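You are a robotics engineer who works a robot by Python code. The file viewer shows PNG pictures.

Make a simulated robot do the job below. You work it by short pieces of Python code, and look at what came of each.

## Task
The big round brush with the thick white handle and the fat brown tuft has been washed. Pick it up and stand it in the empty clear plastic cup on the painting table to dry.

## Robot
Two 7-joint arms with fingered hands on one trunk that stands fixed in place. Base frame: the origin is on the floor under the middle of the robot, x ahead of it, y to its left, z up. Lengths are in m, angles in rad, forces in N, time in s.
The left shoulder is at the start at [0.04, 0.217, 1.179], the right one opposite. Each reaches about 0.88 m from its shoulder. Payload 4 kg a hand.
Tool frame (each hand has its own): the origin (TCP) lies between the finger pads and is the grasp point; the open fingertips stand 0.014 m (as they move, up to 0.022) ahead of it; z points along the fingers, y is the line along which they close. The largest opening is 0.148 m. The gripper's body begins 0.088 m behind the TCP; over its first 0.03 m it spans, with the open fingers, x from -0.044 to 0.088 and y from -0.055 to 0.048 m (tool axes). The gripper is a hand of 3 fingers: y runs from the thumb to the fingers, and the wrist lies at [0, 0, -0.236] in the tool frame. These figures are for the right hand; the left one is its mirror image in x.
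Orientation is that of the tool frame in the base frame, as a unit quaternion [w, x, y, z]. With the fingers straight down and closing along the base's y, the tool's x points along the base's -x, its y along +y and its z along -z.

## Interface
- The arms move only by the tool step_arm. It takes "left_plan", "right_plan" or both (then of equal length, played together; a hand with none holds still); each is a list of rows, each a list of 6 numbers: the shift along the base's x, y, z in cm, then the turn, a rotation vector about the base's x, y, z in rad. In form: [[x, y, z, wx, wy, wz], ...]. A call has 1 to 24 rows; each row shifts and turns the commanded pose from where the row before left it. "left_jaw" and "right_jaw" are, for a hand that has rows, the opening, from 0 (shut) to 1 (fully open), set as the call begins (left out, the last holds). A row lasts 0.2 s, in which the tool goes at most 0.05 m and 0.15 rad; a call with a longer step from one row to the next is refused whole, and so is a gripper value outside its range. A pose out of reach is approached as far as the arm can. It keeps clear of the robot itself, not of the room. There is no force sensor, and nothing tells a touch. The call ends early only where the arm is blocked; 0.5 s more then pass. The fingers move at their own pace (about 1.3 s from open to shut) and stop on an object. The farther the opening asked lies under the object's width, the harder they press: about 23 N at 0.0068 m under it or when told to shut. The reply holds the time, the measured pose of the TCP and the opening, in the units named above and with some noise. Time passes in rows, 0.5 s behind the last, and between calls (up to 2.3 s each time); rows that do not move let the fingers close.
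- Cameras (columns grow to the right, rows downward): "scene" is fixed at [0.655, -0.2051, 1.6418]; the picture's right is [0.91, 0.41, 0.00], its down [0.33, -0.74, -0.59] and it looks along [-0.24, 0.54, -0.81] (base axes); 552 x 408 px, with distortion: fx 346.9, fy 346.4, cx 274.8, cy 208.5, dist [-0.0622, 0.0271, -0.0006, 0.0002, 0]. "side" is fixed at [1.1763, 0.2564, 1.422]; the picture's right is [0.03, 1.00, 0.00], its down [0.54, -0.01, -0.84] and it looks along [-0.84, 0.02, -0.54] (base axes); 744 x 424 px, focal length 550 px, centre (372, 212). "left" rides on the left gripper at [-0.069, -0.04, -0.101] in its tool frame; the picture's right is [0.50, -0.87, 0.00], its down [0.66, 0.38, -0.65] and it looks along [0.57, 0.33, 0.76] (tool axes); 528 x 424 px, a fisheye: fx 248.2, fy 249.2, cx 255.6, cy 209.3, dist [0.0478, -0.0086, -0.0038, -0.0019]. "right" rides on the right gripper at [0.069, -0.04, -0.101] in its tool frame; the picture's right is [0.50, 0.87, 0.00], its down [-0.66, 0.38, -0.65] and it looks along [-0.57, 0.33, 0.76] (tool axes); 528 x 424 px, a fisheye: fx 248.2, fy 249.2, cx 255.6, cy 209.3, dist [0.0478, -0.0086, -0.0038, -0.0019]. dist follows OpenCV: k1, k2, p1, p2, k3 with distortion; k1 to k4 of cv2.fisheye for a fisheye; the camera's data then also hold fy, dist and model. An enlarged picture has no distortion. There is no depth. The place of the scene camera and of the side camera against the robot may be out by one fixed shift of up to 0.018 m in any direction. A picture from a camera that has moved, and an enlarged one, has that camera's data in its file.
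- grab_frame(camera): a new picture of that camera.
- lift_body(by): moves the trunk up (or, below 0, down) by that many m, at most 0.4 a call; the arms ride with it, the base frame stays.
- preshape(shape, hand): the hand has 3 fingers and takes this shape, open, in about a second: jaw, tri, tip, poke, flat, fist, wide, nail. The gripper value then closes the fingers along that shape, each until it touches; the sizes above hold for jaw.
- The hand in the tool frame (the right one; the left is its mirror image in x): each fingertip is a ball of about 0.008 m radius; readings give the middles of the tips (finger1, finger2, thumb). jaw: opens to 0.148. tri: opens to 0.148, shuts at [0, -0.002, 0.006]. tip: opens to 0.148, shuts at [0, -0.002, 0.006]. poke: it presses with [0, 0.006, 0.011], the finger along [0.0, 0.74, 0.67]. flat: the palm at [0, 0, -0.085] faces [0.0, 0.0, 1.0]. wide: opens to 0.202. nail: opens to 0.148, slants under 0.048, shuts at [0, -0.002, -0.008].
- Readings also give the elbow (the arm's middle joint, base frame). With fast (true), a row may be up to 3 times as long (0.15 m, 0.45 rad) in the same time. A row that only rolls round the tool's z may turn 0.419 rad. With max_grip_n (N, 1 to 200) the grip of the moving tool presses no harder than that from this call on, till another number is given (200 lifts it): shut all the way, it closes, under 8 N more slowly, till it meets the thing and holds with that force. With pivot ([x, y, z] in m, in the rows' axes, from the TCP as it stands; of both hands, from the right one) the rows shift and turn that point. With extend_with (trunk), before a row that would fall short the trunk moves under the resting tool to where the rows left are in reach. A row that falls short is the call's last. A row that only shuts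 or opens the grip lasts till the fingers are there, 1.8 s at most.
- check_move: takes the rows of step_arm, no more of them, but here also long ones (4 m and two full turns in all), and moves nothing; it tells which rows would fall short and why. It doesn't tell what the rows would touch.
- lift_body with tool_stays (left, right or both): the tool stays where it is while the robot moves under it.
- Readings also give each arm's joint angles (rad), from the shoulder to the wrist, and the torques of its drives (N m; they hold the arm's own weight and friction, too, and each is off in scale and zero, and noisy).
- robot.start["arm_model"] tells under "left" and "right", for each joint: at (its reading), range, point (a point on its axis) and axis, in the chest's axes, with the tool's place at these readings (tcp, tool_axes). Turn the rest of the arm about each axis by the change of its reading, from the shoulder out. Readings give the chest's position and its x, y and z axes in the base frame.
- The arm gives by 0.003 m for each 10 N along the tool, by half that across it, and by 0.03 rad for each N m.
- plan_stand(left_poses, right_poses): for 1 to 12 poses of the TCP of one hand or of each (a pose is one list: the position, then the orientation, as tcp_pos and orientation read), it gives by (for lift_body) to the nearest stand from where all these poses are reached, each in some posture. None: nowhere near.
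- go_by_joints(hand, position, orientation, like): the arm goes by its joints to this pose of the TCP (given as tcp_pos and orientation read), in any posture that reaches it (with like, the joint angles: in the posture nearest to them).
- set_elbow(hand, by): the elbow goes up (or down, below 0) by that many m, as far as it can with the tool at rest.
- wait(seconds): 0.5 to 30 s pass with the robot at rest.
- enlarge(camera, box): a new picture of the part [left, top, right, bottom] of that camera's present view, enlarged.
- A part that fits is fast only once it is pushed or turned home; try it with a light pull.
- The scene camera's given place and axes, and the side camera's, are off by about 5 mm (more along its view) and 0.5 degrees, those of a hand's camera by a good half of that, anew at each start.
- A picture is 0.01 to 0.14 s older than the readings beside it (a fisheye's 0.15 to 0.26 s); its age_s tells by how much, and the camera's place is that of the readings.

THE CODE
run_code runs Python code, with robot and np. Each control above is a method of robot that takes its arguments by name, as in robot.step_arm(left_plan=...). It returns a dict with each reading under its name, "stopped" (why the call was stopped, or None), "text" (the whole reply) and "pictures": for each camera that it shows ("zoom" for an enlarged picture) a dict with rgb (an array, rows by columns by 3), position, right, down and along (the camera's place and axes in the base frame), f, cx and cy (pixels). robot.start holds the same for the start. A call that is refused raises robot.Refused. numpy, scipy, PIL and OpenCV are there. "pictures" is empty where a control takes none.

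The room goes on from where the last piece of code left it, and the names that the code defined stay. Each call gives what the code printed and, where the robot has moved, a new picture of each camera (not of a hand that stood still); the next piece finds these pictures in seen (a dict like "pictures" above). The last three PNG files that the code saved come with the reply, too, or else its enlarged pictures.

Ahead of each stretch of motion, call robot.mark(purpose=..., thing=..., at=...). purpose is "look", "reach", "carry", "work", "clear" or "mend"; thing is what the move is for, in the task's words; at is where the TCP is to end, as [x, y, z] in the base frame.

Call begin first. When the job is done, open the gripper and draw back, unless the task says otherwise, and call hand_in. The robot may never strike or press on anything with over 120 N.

Request:
begin()

```text
The code runs in /workdir/runs/start0.
time: 0.0
left_tcp_pos: [0.3868, 0.4092, 1.1438]
left_orientation: [0.0, 0.0, 1.0, -0.001]
left_finger_gap: 0.1479
left_shape: jaw
left_fingertips: [[-0.0713, 0.0419, 0.0064], [0.0704, 0.0411, 0.0053], [-0.001, -0.0823, 0.0062]]
left_joint angles: [-0.229, 2.211, 0.361, 1.854, -1.501, 1.765, -1.672]
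left_joint torques: [13.13, 15.08, 3.8, -2.98, 0.05, 0.03, -0.02]
left_elbow: [0.118, 0.5055, 1.3966]
right_tcp_pos: [0.4467, 0.0739, 1.1208]
right_orientation: [0.0, 0.001, 1.0, -0.001]
right_finger_gap: 0.1477
right_shape: jaw
right_fingertips: [[0.0709, 0.0402, 0.0053], [-0.0704, 0.0408, 0.0064], [0.0002, -0.0823, 0.0056]]
right_joint angles: [1.885, 0.019, -1.414, 1.438, -2.056, 2.203, 2.265]
right_joint torques: [26.23, 3.87, 5.91, -3.1, 0.15, 0.06, -0.12]
right_elbow: [0.3863, -0.1939, 1.2964]
trunk travel left (down, up): [-0.35, 0.156]
chest position: [0.0051, 0.002, 1.1777]
chest axes: [[1.0, -0.0002, -0.0039], [0.0002, 1.0, -0.002], [0.0039, 0.002, 1.0]]
at 0 s; pictures: scene, right, left, side
```

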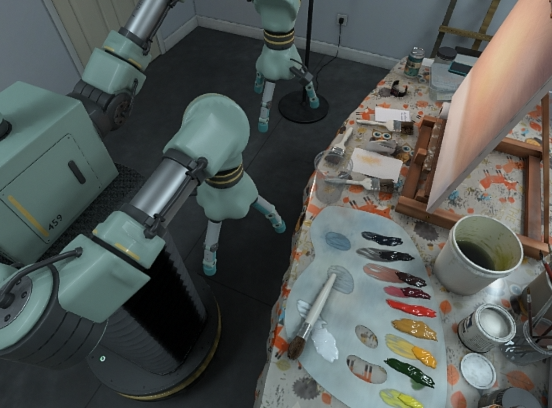

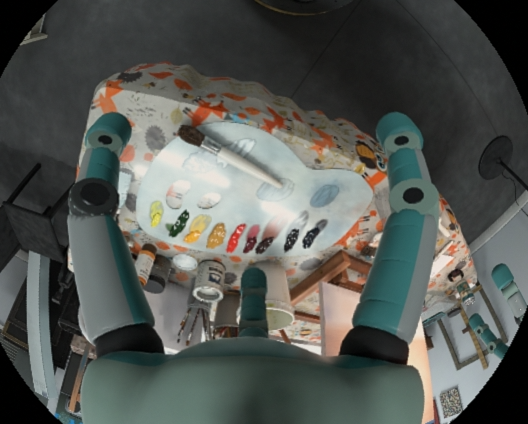

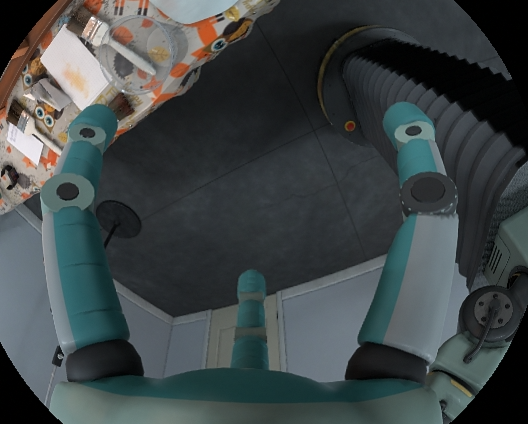

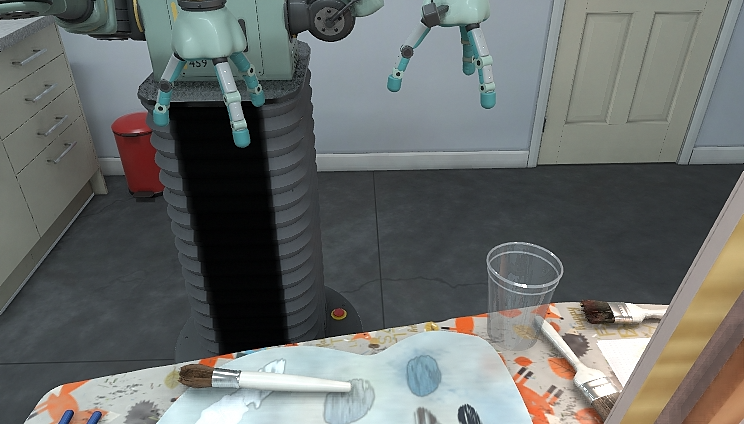

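```python
import numpy as np, cv2
from PIL import Image
S=robot.start
print(S.keys())
for k,p in S['pictures'].items():
    print(k,{a:b for a,b in p.items() if a!='rgb'})
print(S['arm_model'])
z1=robot.enlarge(camera='side',box=[160,320,400,424])
z2=robot.enlarge(camera='side',box=[440,220,680,400])
z3=robot.enlarge(camera='scene',box=[260,250,380,380])
for z in (z1,z2,z3):
    print({a:b for a,b in z['pictures']['zoom'].items() if a!='rgb'}, z['pictures']['zoom']['rgb'].shape)
```

```text
dict_keys(['stopped', 'text', 'time', 'left_tcp_pos', 'left_orientation', 'left_finger_gap', 'left_shape', 'left_fingertips', 'left_joint angles', 'left_joint torques', 'left_elbow', 'right_tcp_pos', 'right_orientation', 'right_finger_gap', 'right_shape', 'right_fingertips', 'right_joint angles', 'right_joint torques', 'right_elbow', 'trunk travel left (down, up)', 'chest position', 'chest axes', 'pictures', 'arm_model'])
scene {'position': array([ 0.655 , -0.2051,  1.6418]), 'right': array([0.9126, 0.4089, 0.    ]), 'down': array([ 0.3301, -0.7368, -0.5901]), 'along': array([-0.2413,  0.5385, -0.8073]), 'f': 346.9, 'cx': 274.8, 'cy': 208.5, 'fy': 346.4, 'dist': array([-0.0622,  0.0271, -0.0006,  0.0002,  0.    ]), 'model': 'radial', 'age_s': 0.052}
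right {'position': array([0.3787, 0.035 , 1.2204]), 'right': array([-4.988e-01,  8.668e-01,  4.000e-04]), 'down': array([0.6563, 0.3774, 0.6534]), 'along': array([ 0.5661,  0.3262, -0.757 ]), 'f': 248.2, 'cx': 255.6, 'cy': 209.3, 'fy': 249.2, 'dist': array([ 0.0478, -0.0086, -0.0038, -0.0019]), 'model': 'fisheye', 'age_s': 0.191}
left {'position': array([0.4562, 0.3682, 1.2459]), 'right': array([-0.4977, -0.8673,  0.0039]), 'down': array([-0.6553,  0.379 ,  0.6535]), 'along': array([-0.5682,  0.3227, -0.7569]), 'f': 248.2, 'cx': 255.6, 'cy': 209.3, 'fy': 249.2, 'dist': array([ 0.0478, -0.0086, -0.0038, -0.0019]), 'model': 'fisheye', 'age_s': 0.204}
side {'position': array([1.1763, 0.2564, 1.422 ]), 'right': array([0.0277, 0.9996, 0.    ]), 'down': array([ 0.5412, -0.015 , -0.8408]), 'along': array([-0.8405,  0.0233, -0.5414]), 'f': 549.8, 'cx': 372.0, 'cy': 212.0, 'age_s': 0.035}
{'left': {'at': [-0.22934, 2.21203, 0.36128, 1.85389, -1.50098, 1.76523, -1.67168], 'range': [[-1.15192, 2.96706], [-0.40143, 2.56563], [-2.56563, 2.56563], [0.03491, 2.51327], [-2.86234, 2.86234], [-2.86234, 2.86234], [-3.00197, 3.00197]], 'point': [[0.0354, 0.144, 0.0013], [0.0354, 0.2142, 0.0014], [0.05, 0.3018, 0.0655], [0.1135, 0.5, 0.217], [0.2055, 0.4834, 0.2255], [0.3753, 0.4029, 0.2068], [0.3757, 0.403, 0.1518]], 'axis': [[0.0, -1.0, -0.002], [0.9747, 0.0005, -0.2235], [-0.1337, -0.8002, -0.5847], [0.1769, 0.5612, -0.8085], [-0.8989, 0.4266, 0.0994], [-0.0928, 0.8599, 0.5019], [-0.0078, -0.0029, 1.0]], 'slides': [False, False, False, False, False, False, False], 'tcp': [0.3771, 0.4035, -0.0289], 'tool_axes': [[-1.0, -0.0019, -0.0078], [-0.002, 1.0, 0.0029], [0.0078, 0.0029, -1.0]]}, 'right': {'at': [1.88443, 0.01937, -1.41354, 1.43833, -2.0567, 2.20278, 2.26526], 'range': [[-1.15192, 2.96706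], [-0.40143, 2.56563], [-2.56563, 2.56563], [0.03491, 2.51327], [-2.86234, 2.86234], [-2.86234, 2.86234], [-3.00197, 3.00197]], 'point': [[0.0354, -0.1488, 0.0007], [0.0354, -0.219, 0.0005], [0.1394, -0.2211, 0.0347], [0.3813, -0.1966, 0.1193], [0.4182, -0.1143, 0.1454], [0.4361, 0.07, 0.1825], [0.4365, 0.0702, 0.1275]], 'axis': [[0.0, -1.0, -0.002], [0.3123, 0.0019, -0.95], [0.9498, -0.0199, 0.3122], [-0.3113, -0.1584, 0.937], [0.0949, 0.9759, 0.1965], [-0.5506, 0.6671, -0.5017], [0.0066, 0.0032, -1.0]], 'slides': [False, False, False, False, False, False, False], 'tcp': [0.4377, 0.0707, -0.0531], 'tool_axes': [[-1.0, 0.0003, -0.0066], [0.0002, 1.0, 0.0032], [0.0066, 0.0032, -1.0]]}}
{'position': array([1.1763, 0.2564, 1.422 ]), 'right': array([0.0277, 0.9996, 0.    ]), 'down': array([ 0.5412, -0.015 , -0.8408]), 'along': array([-0.8405,  0.0233, -0.5414]), 'f': 1704.5, 'cx': 657.2, 'cy': -233.2, 'age_s': 0.035} (424, 744, 3)
{'position': array([1.1763, 0.2564, 1.422 ]), 'right': array([0.0277, 0.9996, 0.    ]), 'down': array([ 0.5412, -0.015 , -0.8408]), 'along': array([-0.8405,  0.0233, -0.5414]), 'f': 1295.1, 'cx': -70.8, 'cy': -18.8, 'age_s': 0.035} (424, 744, 3)
{'position': array([ 0.655 , -0.2051,  1.6418]), 'right': array([0.9126, 0.4089, 0.    ]), 'down': array([ 0.3301, -0.7368, -0.5901]), 'along': array([-0.2413,  0.5385, -0.8073]), 'f': 1067.5, 'cx': 134.0, 'cy': -128.2, 'age_s': 0.052} (411, 552, 3)
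at 0 s; pictures: 002_zoom.png, 003_zoom.png, 004_zoom.png
```

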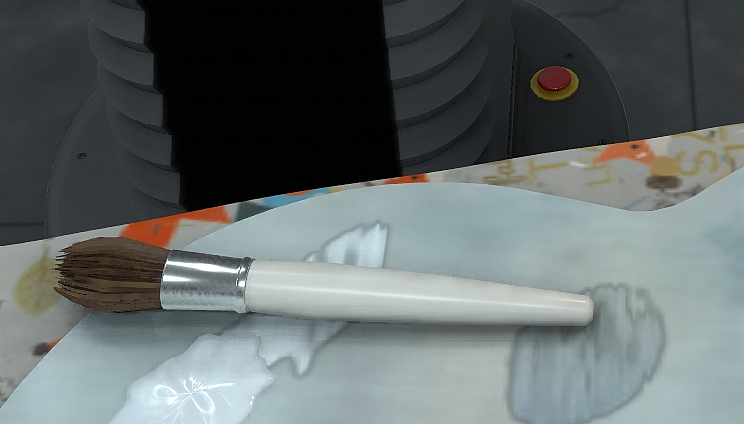

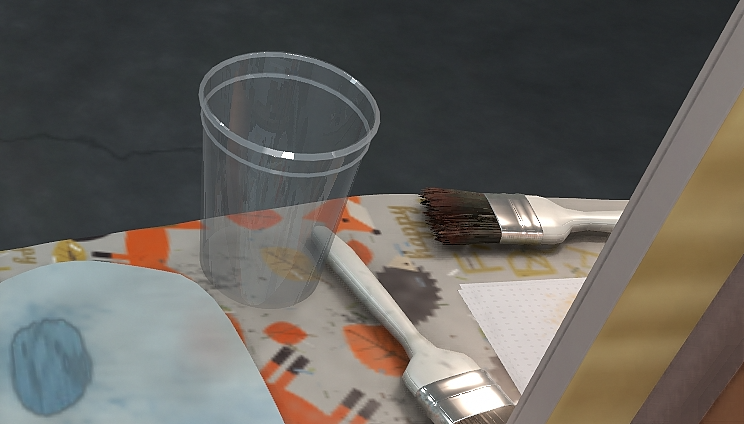

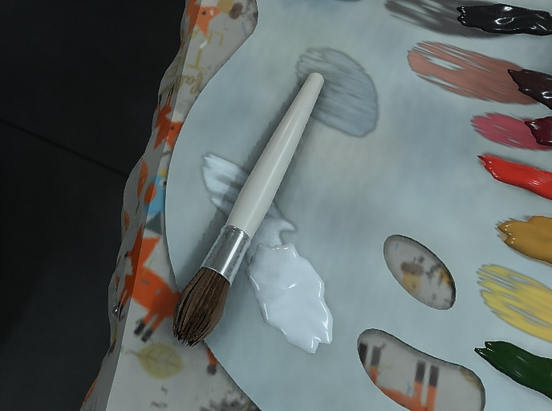

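```python
Z={'side_brush':z1['pictures']['zoom'],'side_cup':z2['pictures']['zoom'],'scene_brush':z3['pictures']['zoom']}
Z['scene_cup']=robot.enlarge(camera='scene',box=[290,110,420,220])['pictures']['zoom']
Z['right_brush']=robot.enlarge(camera='right',box=[160,100,310,220])['pictures']['zoom']
Z['left_cup']=robot.enlarge(camera='left',box=[60,0,220,128])['pictures']['zoom']
for k,z in Z.items(): print(k,{a:b for a,b in z.items() if a!='rgb'}, z['rgb'].shape)
```

```text
side_brush {'position': array([1.1763, 0.2564, 1.422 ]), 'right': array([0.0277, 0.9996, 0.    ]), 'down': array([ 0.5412, -0.015 , -0.8408]), 'along': array([-0.8405,  0.0233, -0.5414]), 'f': 1704.5, 'cx': 657.2, 'cy': -233.2, 'age_s': 0.035} (424, 744, 3)
side_cup {'position': array([1.1763, 0.2564, 1.422 ]), 'right': array([0.0277, 0.9996, 0.    ]), 'down': array([ 0.5412, -0.015 , -0.8408]), 'along': array([-0.8405,  0.0233, -0.5414]), 'f': 1295.1, 'cx': -70.8, 'cy': -18.8, 'age_s': 0.035} (424, 744, 3)
scene_brush {'position': array([ 0.655 , -0.2051,  1.6418]), 'right': array([0.9126, 0.4089, 0.    ]), 'down': array([ 0.3301, -0.7368, -0.5901]), 'along': array([-0.2413,  0.5385, -0.8073]), 'f': 1067.5, 'cx': 134.0, 'cy': -128.2, 'age_s': 0.052} (411, 552, 3)
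scene_cup {'position': array([ 0.655 , -0.2051,  1.6418]), 'right': array([0.9126, 0.4089, 0.    ]), 'down': array([ 0.3301, -0.7368, -0.5901]), 'along': array([-0.2413,  0.5385, -0.8073]), 'f': 1276.6, 'cx': -23.0, 'cy': 367.8, 'age_s': 0.052} (411, 552, 3)
right_brush {'position': array([0.3787, 0.035 , 1.2204]), 'right': array([-4.988e-01,  8.668e-01,  4.000e-04]), 'down': array([0.6563, 0.3774, 0.6534]), 'along': array([ 0.5661,  0.3262, -0.757 ]), 'f': 795.7, 'cx': 340.3, 'cy': 439.7, 'age_s': 0.191} (528, 528, 3)
left_cup {'position': array([0.4562, 0.3682, 1.2459]), 'right': array([-0.4977, -0.8673,  0.0039]), 'down': array([-0.6553,  0.379 ,  0.6535]), 'along': array([-0.5682,  0.3227, -0.7569]), 'f': 425.2, 'cx': 591.1, 'cy': 650.8, 'age_s': 0.204} (528, 528, 3)
at 0 s; pictures: 005_zoom.png, 006_zoom.png, 007_zoom.png
```

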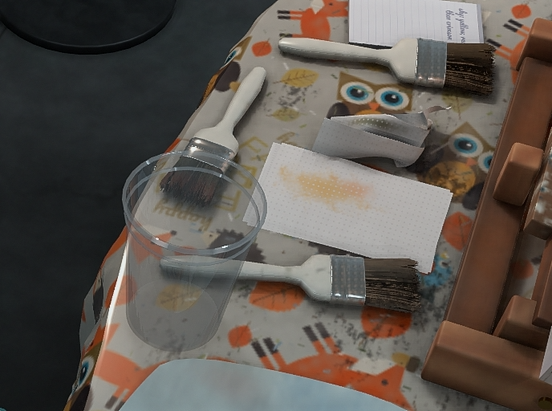

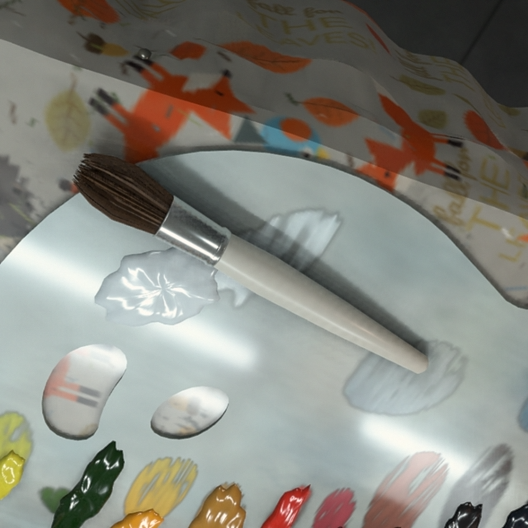

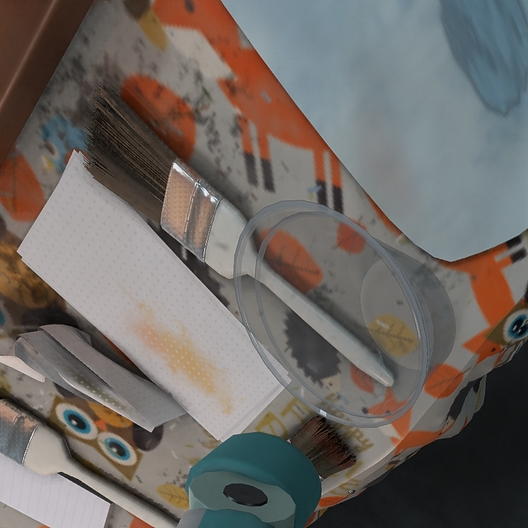

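```python
def ray(c,u,v):
    u=float(u);v=float(v)
    if 'dist' in c and c.get('model')=='fisheye':
        K=np.array([[c['f'],0,c['cx']],[0,c['fy'],c['cy']],[0,0,1]])
        x,y=cv2.fisheye.undistortPoints(np.array([[[u,v]]]),K,np.array(c['dist']))[0,0]
    elif 'dist' in c:
        K=np.array([[c['f'],0,c['cx']],[0,c['fy'],c['cy']],[0,0,1]])
        x,y=cv2.undistortPoints(np.array([[[u,v]]]),K,np.array(c['dist']))[0,0]
    else:
        x=(u-c['cx'])/c['f'];y=(v-c['cy'])/c['f']
    d=x*np.array(c['right'])+y*np.array(c['down'])+np.array(c['along'])
    return np.array(c['position']),d/np.linalg.norm(d)
def proj(c,P):
    P=np.atleast_2d(P)-np.array(c['position'])
    Q=np.stack([P@c['right'],P@c['down'],P@c['along']],1)
    if 'dist' in c and c.get('model')=='fisheye':
        r=np.hypot(Q[:,0],Q[:,1]);th=np.arctan2(r,Q[:,2]);k=c['dist']
        td=th*(1+k[0]*th**2+k[1]*th**4+k[2]*th**6+k[3]*th**8)
        return np.stack([c['cx']+c['f']*td*Q[:,0]/r,c['cy']+c['fy']*td*Q[:,1]/r],1)
    if 'dist' in c:
        K=np.array([[c['f'],0,c['cx']],[0,c['fy'],c['cy']],[0,0,1]])
        return cv2.projectPoints(Q.reshape(-1,1,3),np.zeros(3),np.zeros(3),K,np.array(c['dist']))[0].reshape(-1,2)
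    return np.stack([c['cx']+c['f']*Q[:,0]/Q[:,2],c['cy']+c['f']*Q[:,1]/Q[:,2]],1)
def tri(obs):
    A=np.zeros((3,3));b=np.zeros(3);R=[]
    for c,u,v in obs:
        o,d=ray(c,u,v);M=np.eye(3)-np.outer(d,d);A+=M;b+=M@o;R.append((o,M))
    p=np.linalg.solve(A,b)
    return p.round(4),[np.round(M@(p-o),4) for o,M in R]
def onz(c,u,v,z):
    o,d=ray(c,u,v);return o+d*(z-o[2])/d[2]
pts={'end':[('side_brush',591,310),('scene_brush',315,77),('right_brush',425,364)],
'fer_h':[('side_brush',248,286),('scene_brush',238,232),('right_brush',221,250)],
'fer_t':[('side_brush',163,280),('scene_brush',217,273),('right_brush',166,217)],
'tip':[('side_brush',56,272),('scene_brush',185,340),('right_brush',78,168)],
'rim':[('side_cup',289,105),('scene_cup',194,203),('left_cup',331,313)],
'base':[('side_cup',260,275),('scene_cup',173,315),('left_cup',408,311)],
'fb_end':[('side_cup',317,233),('scene_cup',162,265),('left_cup',390,381)],
}
for k,o in pts.items():
    print(k,tri([(Z[a],u,v) for a,u,v in o]))
    for i in range(3):
        print('   pair',tri([(Z[a],u,v) for j,(a,u,v) in enumerate(o) if j!=i])[0])
```

```text
end (array([0.6313, 0.2427, 0.7632]), [array([-0.0003,  0.0028,  0.0002]), array([-0.0016,  0.0023,  0.0012]), array([ 0.0019, -0.0052, -0.0014])])
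   pair [0.633  0.2477 0.756 ]
   pair [0.6304 0.2437 0.7643]
   pair [0.6328 0.2396 0.7642]
fer_h (array([0.6189, 0.0812, 0.7712]), [array([-0.0011,  0.0052, -0.0005]), array([-0.0006,  0.0009,  0.0003]), array([ 0.0017, -0.0061,  0.0002])])
   pair [0.6201 0.0856 0.763 ]
   pair [0.6185 0.0817 0.7717]
   pair [0.6206 0.0778 0.774 ]
fer_t (array([0.6154, 0.0425, 0.7731]), [array([-0.0017,  0.0072, -0.0009]), array([-0.0005, -0.0001,  0.    ]), array([ 0.0022, -0.0071,  0.0009])])
   pair [0.6165 0.0477 0.7634]
   pair [0.6151 0.0425 0.773 ]
   pair [0.618  0.0387 0.7777]
tip (array([ 0.6113, -0.0119,  0.7735]), [array([-0.0005,  0.0048, -0.0016]), array([-0.0006,  0.0018,  0.0004]), array([ 0.0011, -0.0065,  0.0012])])
   pair [ 0.6129 -0.0088  0.7638]
   pair [ 0.611  -0.0109  0.7745]
   pair [ 0.6126 -0.0153  0.7768]
rim (array([0.5241, 0.5102, 0.9024]), [array([0.001 , 0.0032, 0.0003]), array([-0.0003,  0.0021,  0.0021]), array([-0.0007, -0.0054, -0.0024])])
   pair [0.5249 0.5191 0.8915]
   pair [0.5243 0.5107 0.9046]
   pair [0.5247 0.5061 0.9029]
base (array([0.5226, 0.5151, 0.7493]), [array([0.0006, 0.0053, 0.0014]), array([-0.0014, -0.0001,  0.0001]), array([ 0.0008, -0.0052, -0.0015])])
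   pair [0.523  0.5235 0.7392]
   pair [0.5216 0.5152 0.7488]
   pair [0.5256 0.5095 0.7535]
fb_end (array([0.4926, 0.5637, 0.7578]), [array([0.002 , 0.0058, 0.0006]), array([-0.0041,  0.0021,  0.0026]), array([ 0.0021, -0.0079, -0.0032])])
   pair [0.4924 0.585  0.7286]
   pair [0.4902 0.5647 0.7593]
   pair [0.4982 0.5544 0.7641]
at 0 s; pictures: none, as the robot has not moved
```

```python
from scipy.spatial.transform import Rotation as Rot
def Rq(q): return Rot.from_quat([q[1],q[2],q[3],q[0]]).as_matrix()
def tips(S,h):
    return np.array(S[h+'_tcp_pos'])+np.array(S[h+'_fingertips'])@Rq(S[h+'_orientation']).T
def show(c,P,name,sc=1,col=(255,0,0),r=3):
    im=np.ascontiguousarray(c['rgb']).copy()
    if sc!=1: im=cv2.resize(im,None,fx=sc,fy=sc,interpolation=cv2.INTER_CUBIC)
    if P is not None:
        for u,v in proj(c,P): cv2.circle(im,(int(round((u+.5)*sc-.5)),int(round((v+.5)*sc-.5))),r,col,1)
    Image.fromarray(im).save(name)
Z['side_rh']=robot.enlarge(camera='side',box=[130,50,290,160])['pictures']['zoom']
Z['side_lh']=robot.enlarge(camera='side',box=[365,20,525,130])['pictures']['zoom']
Z['scene_h']=robot.enlarge(camera='scene',box=[170,70,340,290])['pictures']['zoom']
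T=np.vstack([tips(S,'right'),tips(S,'left')])
print(T)
for k in ['side_rh','side_lh','scene_h']:
    print(k,proj(Z[k],T).round(1))
    show(Z[k],T,k+'.png',sc=2 if k=='scene_h' else 1)
```

```text
[[ 0.37588053  0.11423104  1.11541947]
 [ 0.51718145  0.11454624  1.11431855]
 [ 0.44633539 -0.00841047  1.11536461]
 [ 0.4581      0.45108712  1.13731621]
 [ 0.3164      0.45028932  1.13841781]
 [ 0.3878      0.32688776  1.13776461]]
side_rh [[ 579.6  184.8]
 [ 523.5  341.1]
 [ 215.6  259.2]
 [1482.1  201.1]
 [1405.4   71.4]
 [1122.3  135.4]]
side_lh [[-326.2  300.5]
 [-382.3  456.8]
 [-690.2  374.9]
 [ 576.3  316.8]
 [ 499.6  187.1]
 [ 216.5  251.1]]
scene_h [[193.7 242.7]
 [318.1 289.5]
 [192.2 365.4]
 [383.2  60.6]
 [281.9  32.7]
 [290.9 104.8]]
at 0 s; pictures: side_rh.png, side_lh.png, scene_h.png
```

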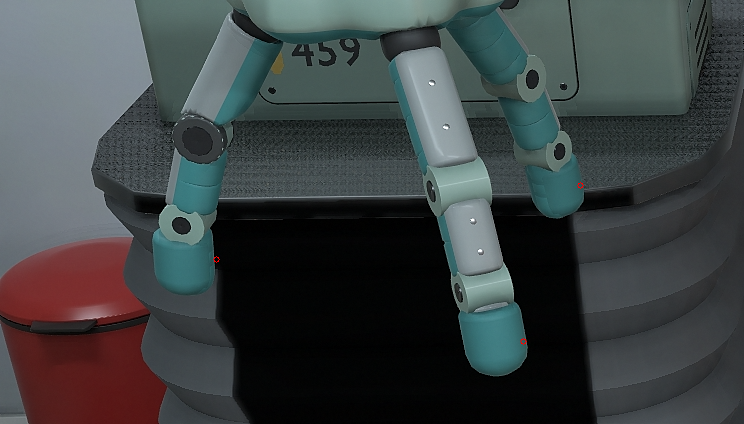

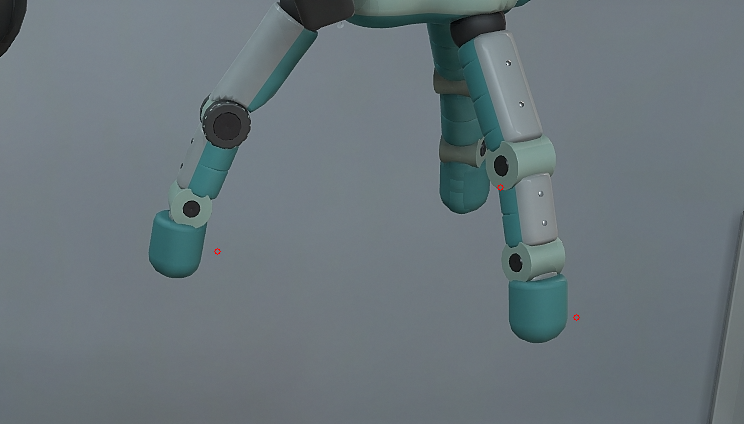

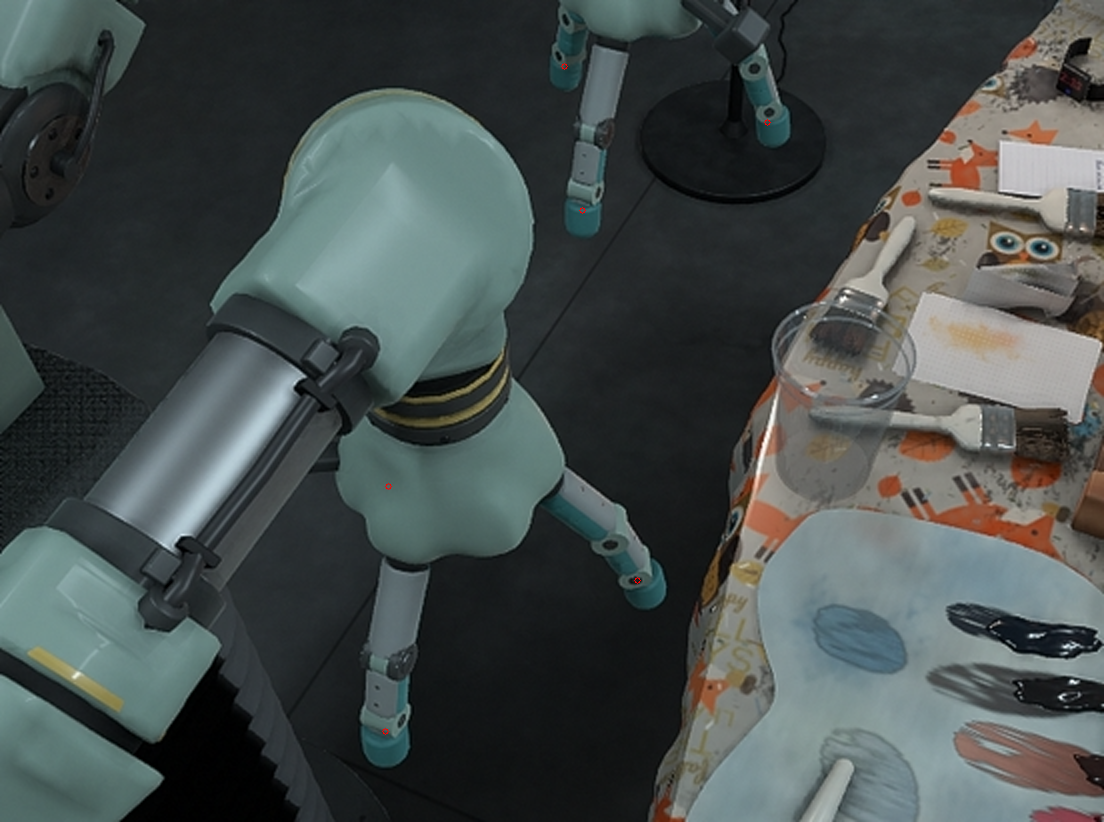

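```python
from scipy.optimize import least_squares
def corr(c,dp,dr):
    R=Rot.from_rotvec(dr).as_matrix();c2=dict(c)
    c2['position']=np.array(c['position'])+dp
    for k in('right','down','along'): c2[k]=R@np.array(c[k])
    return c2
camn=['side','scene','right','left']
known=[('side_rh',0,558,194),('side_rh',1,495,345),('side_rh',2,184,267),('side_lh',3,538,316),('side_lh',4,464,189),('side_lh',5,175,252),
('scene_h',1,322.3,294.3),('scene_h',2,192.3,372.3),('scene_h',3,386.3,64.3),('scene_h',4,282.7,36.7),('scene_h',5,290.7,109.3)]
names=list(pts)
P0=np.array([tri([(Z[a],u,v) for a,u,v in pts[k]])[0] for k in names])
def cams(x):
    sh=x[:3];out={}
    for i,n in enumerate(camn):
        out[n]=(x[3+6*i:6+6*i]+(sh if i<2 else 0),x[6+6*i:9+6*i])
    return out
def res(x):
    C=cams(x);r=[x[:3]/0.012]
    for i in range(4):
        s=1 if i<2 else .6
        r.append(x[3+6*i:6+6*i]/(0.0035*s));r.append(x[6+6*i:9+6*i]/(0.006*s))
    P=x[27:].reshape(-1,3)
    for a,i,u,v in known:
        c=corr(Z[a],*C[a.split('_')[0]]);d=np.linalg.norm(T[i]-c['position'])
        r.append((proj(c,T[i])[0]-[u,v])/c['f']*d/0.0018)
    for k,p in zip(names,P):
        for a,u,v in pts[k]:
            c=corr(Z[a],*C[a.split('_')[0]]);d=np.linalg.norm(p-c['position'])
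            r.append((proj(c,p)[0]-[u,v])/c['f']*d/0.0015)
    return np.concatenate(r)
sol=least_squares(res,np.r_[np.zeros(27),P0.ravel()])
C=cams(sol.x);print(C,sol.cost)
PP=dict(zip(names,sol.x[27:].reshape(-1,3)))
for k in names: print(k,PP[k].round(4))
print(res(sol.x).round(1))
def cc(name,c=None):
    return corr(Z[name] if c is None else c,*C[name.split('_')[0]])
```

```text
{'side': (array([0.0024072 , 0.00580085, 0.00013305]), array([-0.00145044,  0.00242915, -0.0089086 ])), 'scene': (array([-0.00256612,  0.0033501 ,  0.00142474]), array([0.00172592, 0.00035262, 0.00078499])), 'right': (array([-0.000498  , -0.00144067,  0.00052356]), array([-1.92050122e-03,  3.61969007e-04,  6.76686811e-05])), 'left': (array([-0.00155379,  0.00013983, -0.00102041]), array([-0.00110439,  0.00011327,  0.00063347]))} 24.766116533058927
end [0.6299 0.248  0.761 ]
fer_h [0.6167 0.0853 0.7709]
fer_t [0.6131 0.0465 0.7733]
tip [ 0.6086 -0.008   0.7745]
rim [0.5231 0.5172 0.9002]
base [0.5207 0.5219 0.7462]
fb_end [0.4897 0.5724 0.7532]
[-0.   0.4  0.1  0.7  0.4 -0.2 -0.2  0.4 -1.5 -0.7 -0.3  0.2  0.3  0.1
  0.1 -0.2 -0.7  0.2 -0.5  0.1  0.  -0.7  0.1 -0.5 -0.3  0.   0.2 -2.2
 -0.8 -0.8  0.3 -0.1 -0.2  0.7  0.4  0.6  0.1  2.   0.5 -1.7  0.3  0.3
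 -0.6 -1.5  0.4  0.2  0.   0.8 -0.1 -1.1  0.4  0.4 -0.6  0.7 -0.2  0.2
 -0.2  0.1  0.4  0.2  0.   1.7 -0.5 -0.2  1.  -0.8  0.2 -0.2  0.3  0.1
 -0.7 -0.3 -0.2 -1.4  0.3  2.1 -0.4  0.3  0.9 -0.1 -0.8 -0.   1.4 -0.7
  0.4  0.9  0.5 -1.3 -1.5  0.7 -1.3]
at 0 s; pictures: none, as the robot has not moved
```

```python
Z['side_cup2']=robot.enlarge(camera='side',box=[470,232,590,360])['pictures']['zoom']
Z['scene_cup2']=robot.enlarge(camera='scene',box=[300,140,375,212])['pictures']['zoom']
Z['left_cup2']=robot.enlarge(camera='left',box=[95,5,195,105])['pictures']['zoom']
for k in ['side_cup2','scene_cup2','left_cup2']:
    show(Z[k],None,k+'.png',sc=2)
```

```text
at 0 s; pictures: side_cup2.png, scene_cup2.png, left_cup2.png
```

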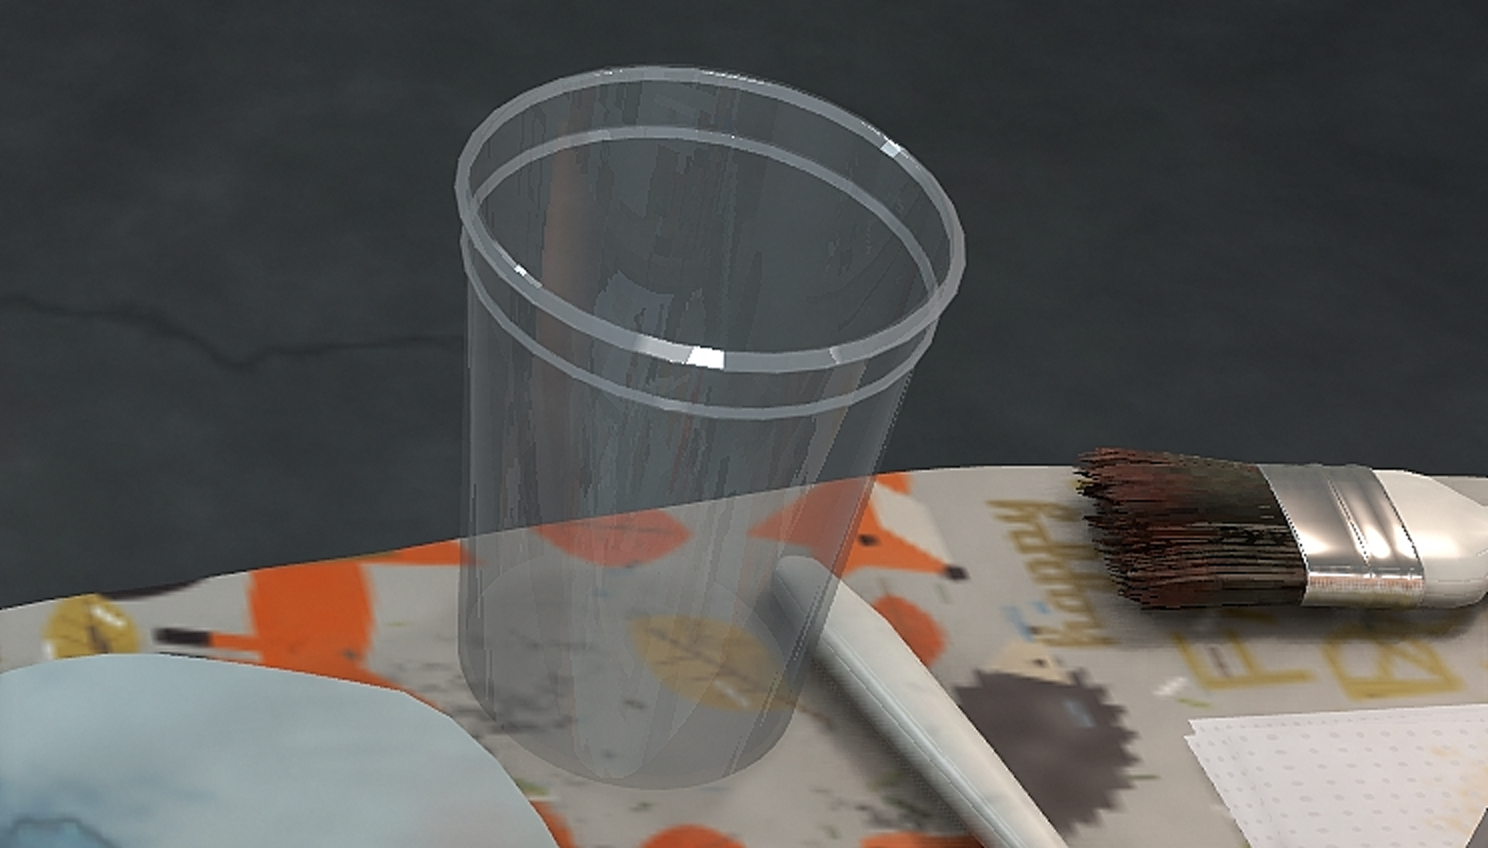

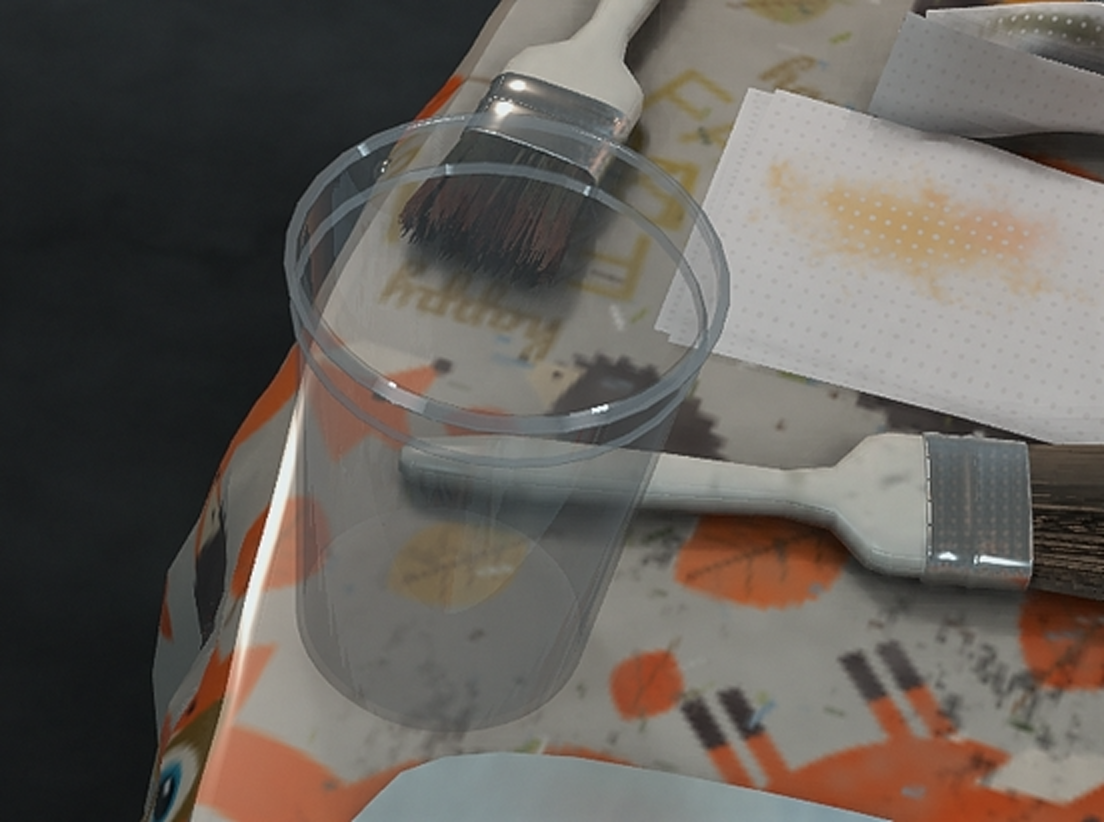

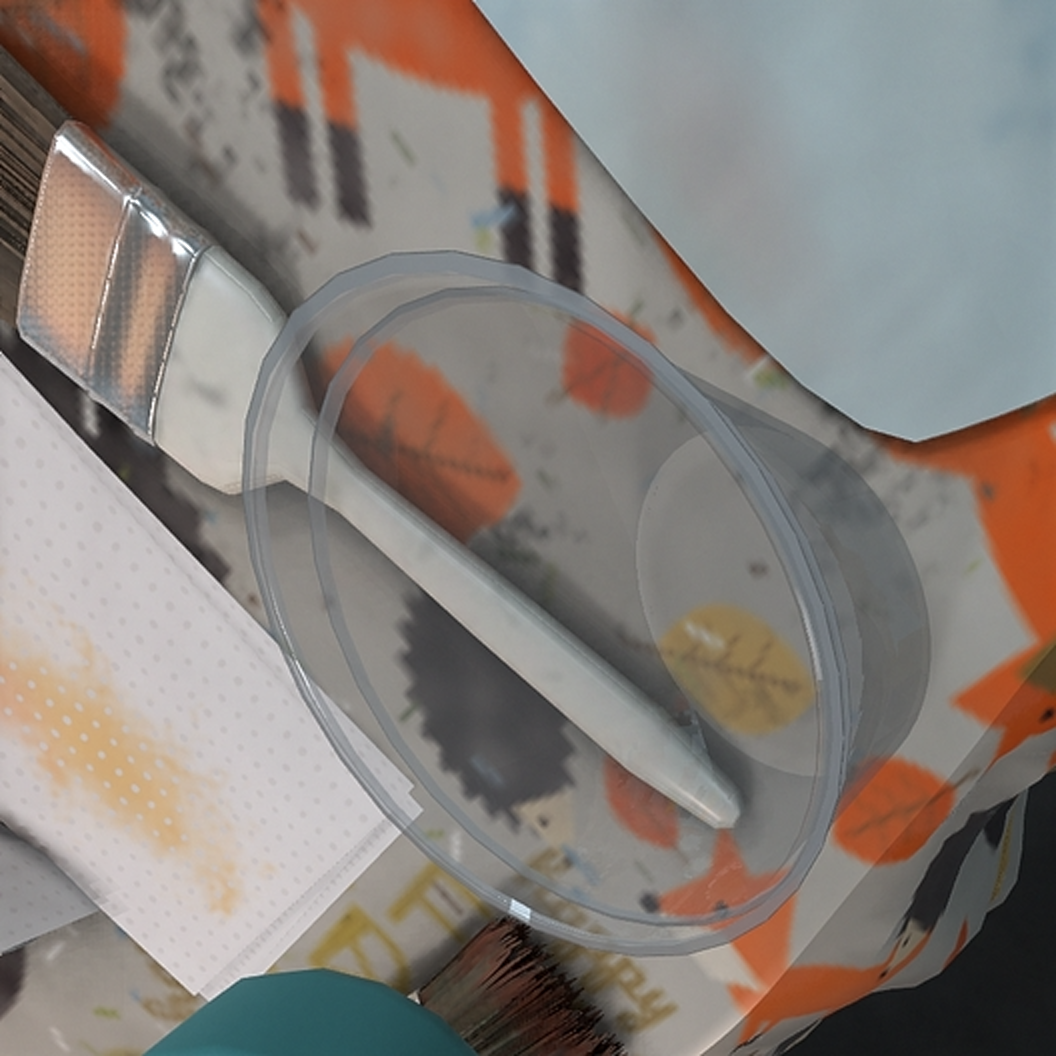

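```python
rimobs={'side_cup2':[(461,185),(500,118),(650,72),(800,100),(891,149),(957,245),(900,338),(760,362),(600,322),(521,271)],
'scene_cup2':[(291,260),(364,150),(500,120),(650,165),(723,290),(660,385),(540,424),(392,390),(320,335)],
'left_cup2':[(255,470),(300,315),(440,263),(600,315),(740,460),(828,660),(810,865),(660,946),(520,910),(380,800),(290,645)]}
baseobs={'side_cup2':[(459,650),(490,720),(570,775),(660,790),(750,768),(792,710),(520,567)],
'scene_cup2':[(297,605),(330,685),(460,733),(550,700),(582,630),(540,555),(340,540)],
'left_cup2':[(637,550),(665,465),(750,424),(860,470),(930,640),(900,735),(815,775),(700,715)]}
def cres(x):
    r=[]
    for obs,(z,R) in((rimobs,x[2:4]),(baseobs,x[4:6])):
        for k,l in obs.items():
            for u,v in l:
                p=onz(cc(k),(u+.5)/2-.5,(v+.5)/2-.5,z);r.append(np.hypot(*(p[:2]-x[:2]))-R)
    return np.array(r)
s=least_squares(cres,[.522,.52,.9,.055,.746,.04]);print(s.x.round(4),np.abs(s.fun).max(),s.fun.std())
cup=s.x
# brush profile from the side view
E=PP['end'];ax=PP['fer_t']-E;ax/=np.linalg.norm(ax);print(ax)
Z['side_b2']=robot.enlarge(camera='side',box=[170,355,290,400])['pictures']['zoom']
Z['side_b3']=robot.enlarge(camera='side',box=[250,360,370,405])['pictures']['zoom']
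ss=np.arange(0,0.27,0.01)
for k in['side_b2','side_b3']:
    show(cc(k),E+ss[:,None]*ax,k+'.png',sc=2);print(Z[k]['f'],np.linalg.norm(PP['fer_h']-cc(k)['position']),(PP['fer_h']-cc(k)['position'])@cc(k)['along'])
for u,v in [(250,260),(290,245),(325,300),(330,335),(310,350),(265,320)]:
    print('white paint',onz(cc('scene_brush'),u,v,0.753).round(3))
```

```text
[0.518  0.5211 0.8983 0.0553 0.7504 0.0411] 0.0027474847667081567 0.0013434976920981528
[-0.08322186 -0.99468298  0.06066218]
3408.9 0.8782208781681494 0.8189494545280702
3408.9 0.8782208781681494 0.8189494545280702
white paint [0.633 0.074 0.753]
white paint [0.658 0.099 0.753]
white paint [0.698 0.07  0.753]
white paint [0.71  0.046 0.753]
white paint [0.699 0.029 0.753]
white paint [0.66  0.036 0.753]
at 0 s; pictures: side_b2.png, side_b3.png
```

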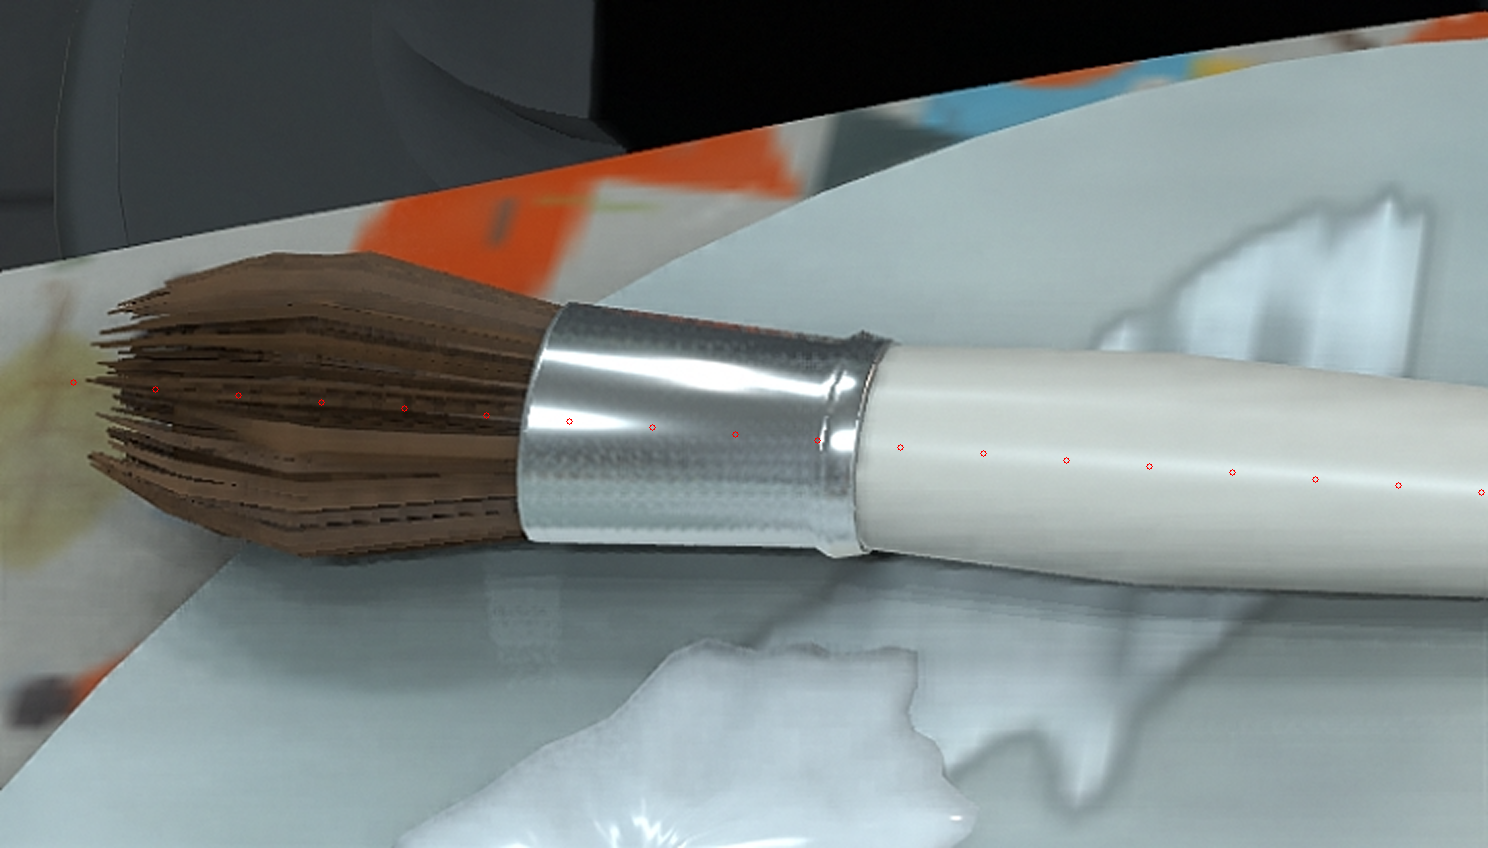

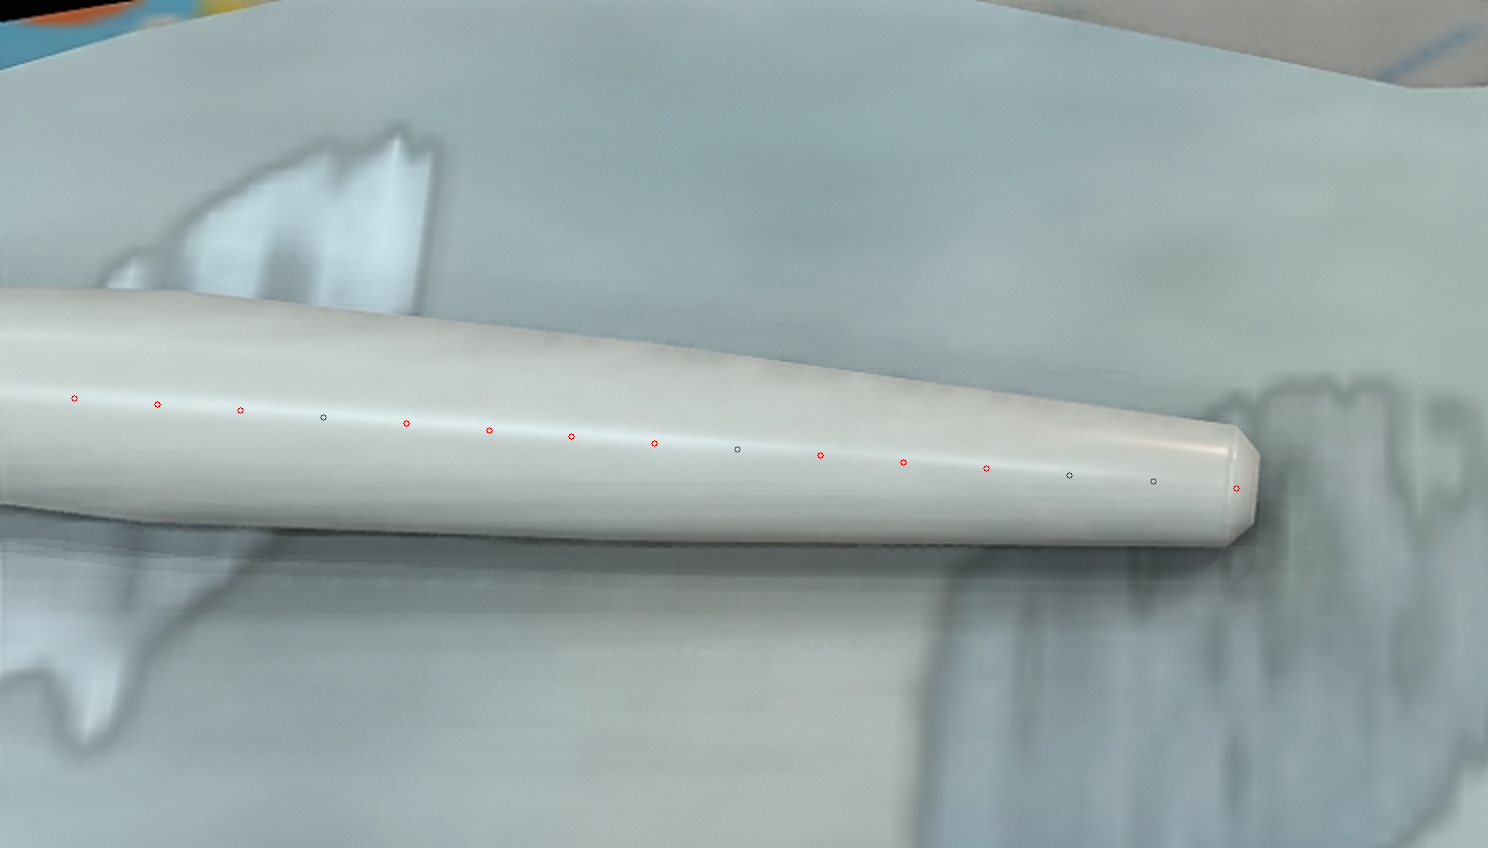

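```python
Z['side_rh2']=robot.enlarge(camera='side',box=[130,0,290,150])['pictures']['zoom']
show(Z['side_rh2'],None,'a.png',sc=2)
def onx(c,u,v,x):
    o,d=ray(c,u,v);return o+d*(x-o[0])/d[0]
for h,k,l in(('right','side_rh',[(184,267,0),(181,225,.011),(197,137,.012),(255,25,0),(184,294,0)]),('left','side_lh',[(175,252,0),(191,209,.011),(227,126,.012),(305,15,0),(175,278,0)])):
    p0=np.array(S[h+'_tcp_pos']);R=Rq(S[h+'_orientation'])
    for u,v,dx in l:
        print(h,(R.T@(onx(cc(k),u,v,p0[0]+dx)-p0)).round(4))
show(S['pictures']['scene'],None,'b.png',sc=2)
show(S['pictures']['side'],None,'c.png',sc=2)
```

```text
right [-0.0002 -0.082   0.0057]
right [-0.0112 -0.0757 -0.0149]
right [-0.0121 -0.0633 -0.0474]
right [-0.0001 -0.0399 -0.0826]
right [-0.0002 -0.0842  0.0163]
left [-0.     -0.0857  0.0056]
left [-0.011  -0.0809 -0.0151]
left [-0.012  -0.0684 -0.0467]
left [-0.     -0.04   -0.0835]
left [-0.     -0.0855  0.0161]
at 0 s; pictures: a.png, b.png, c.png
```

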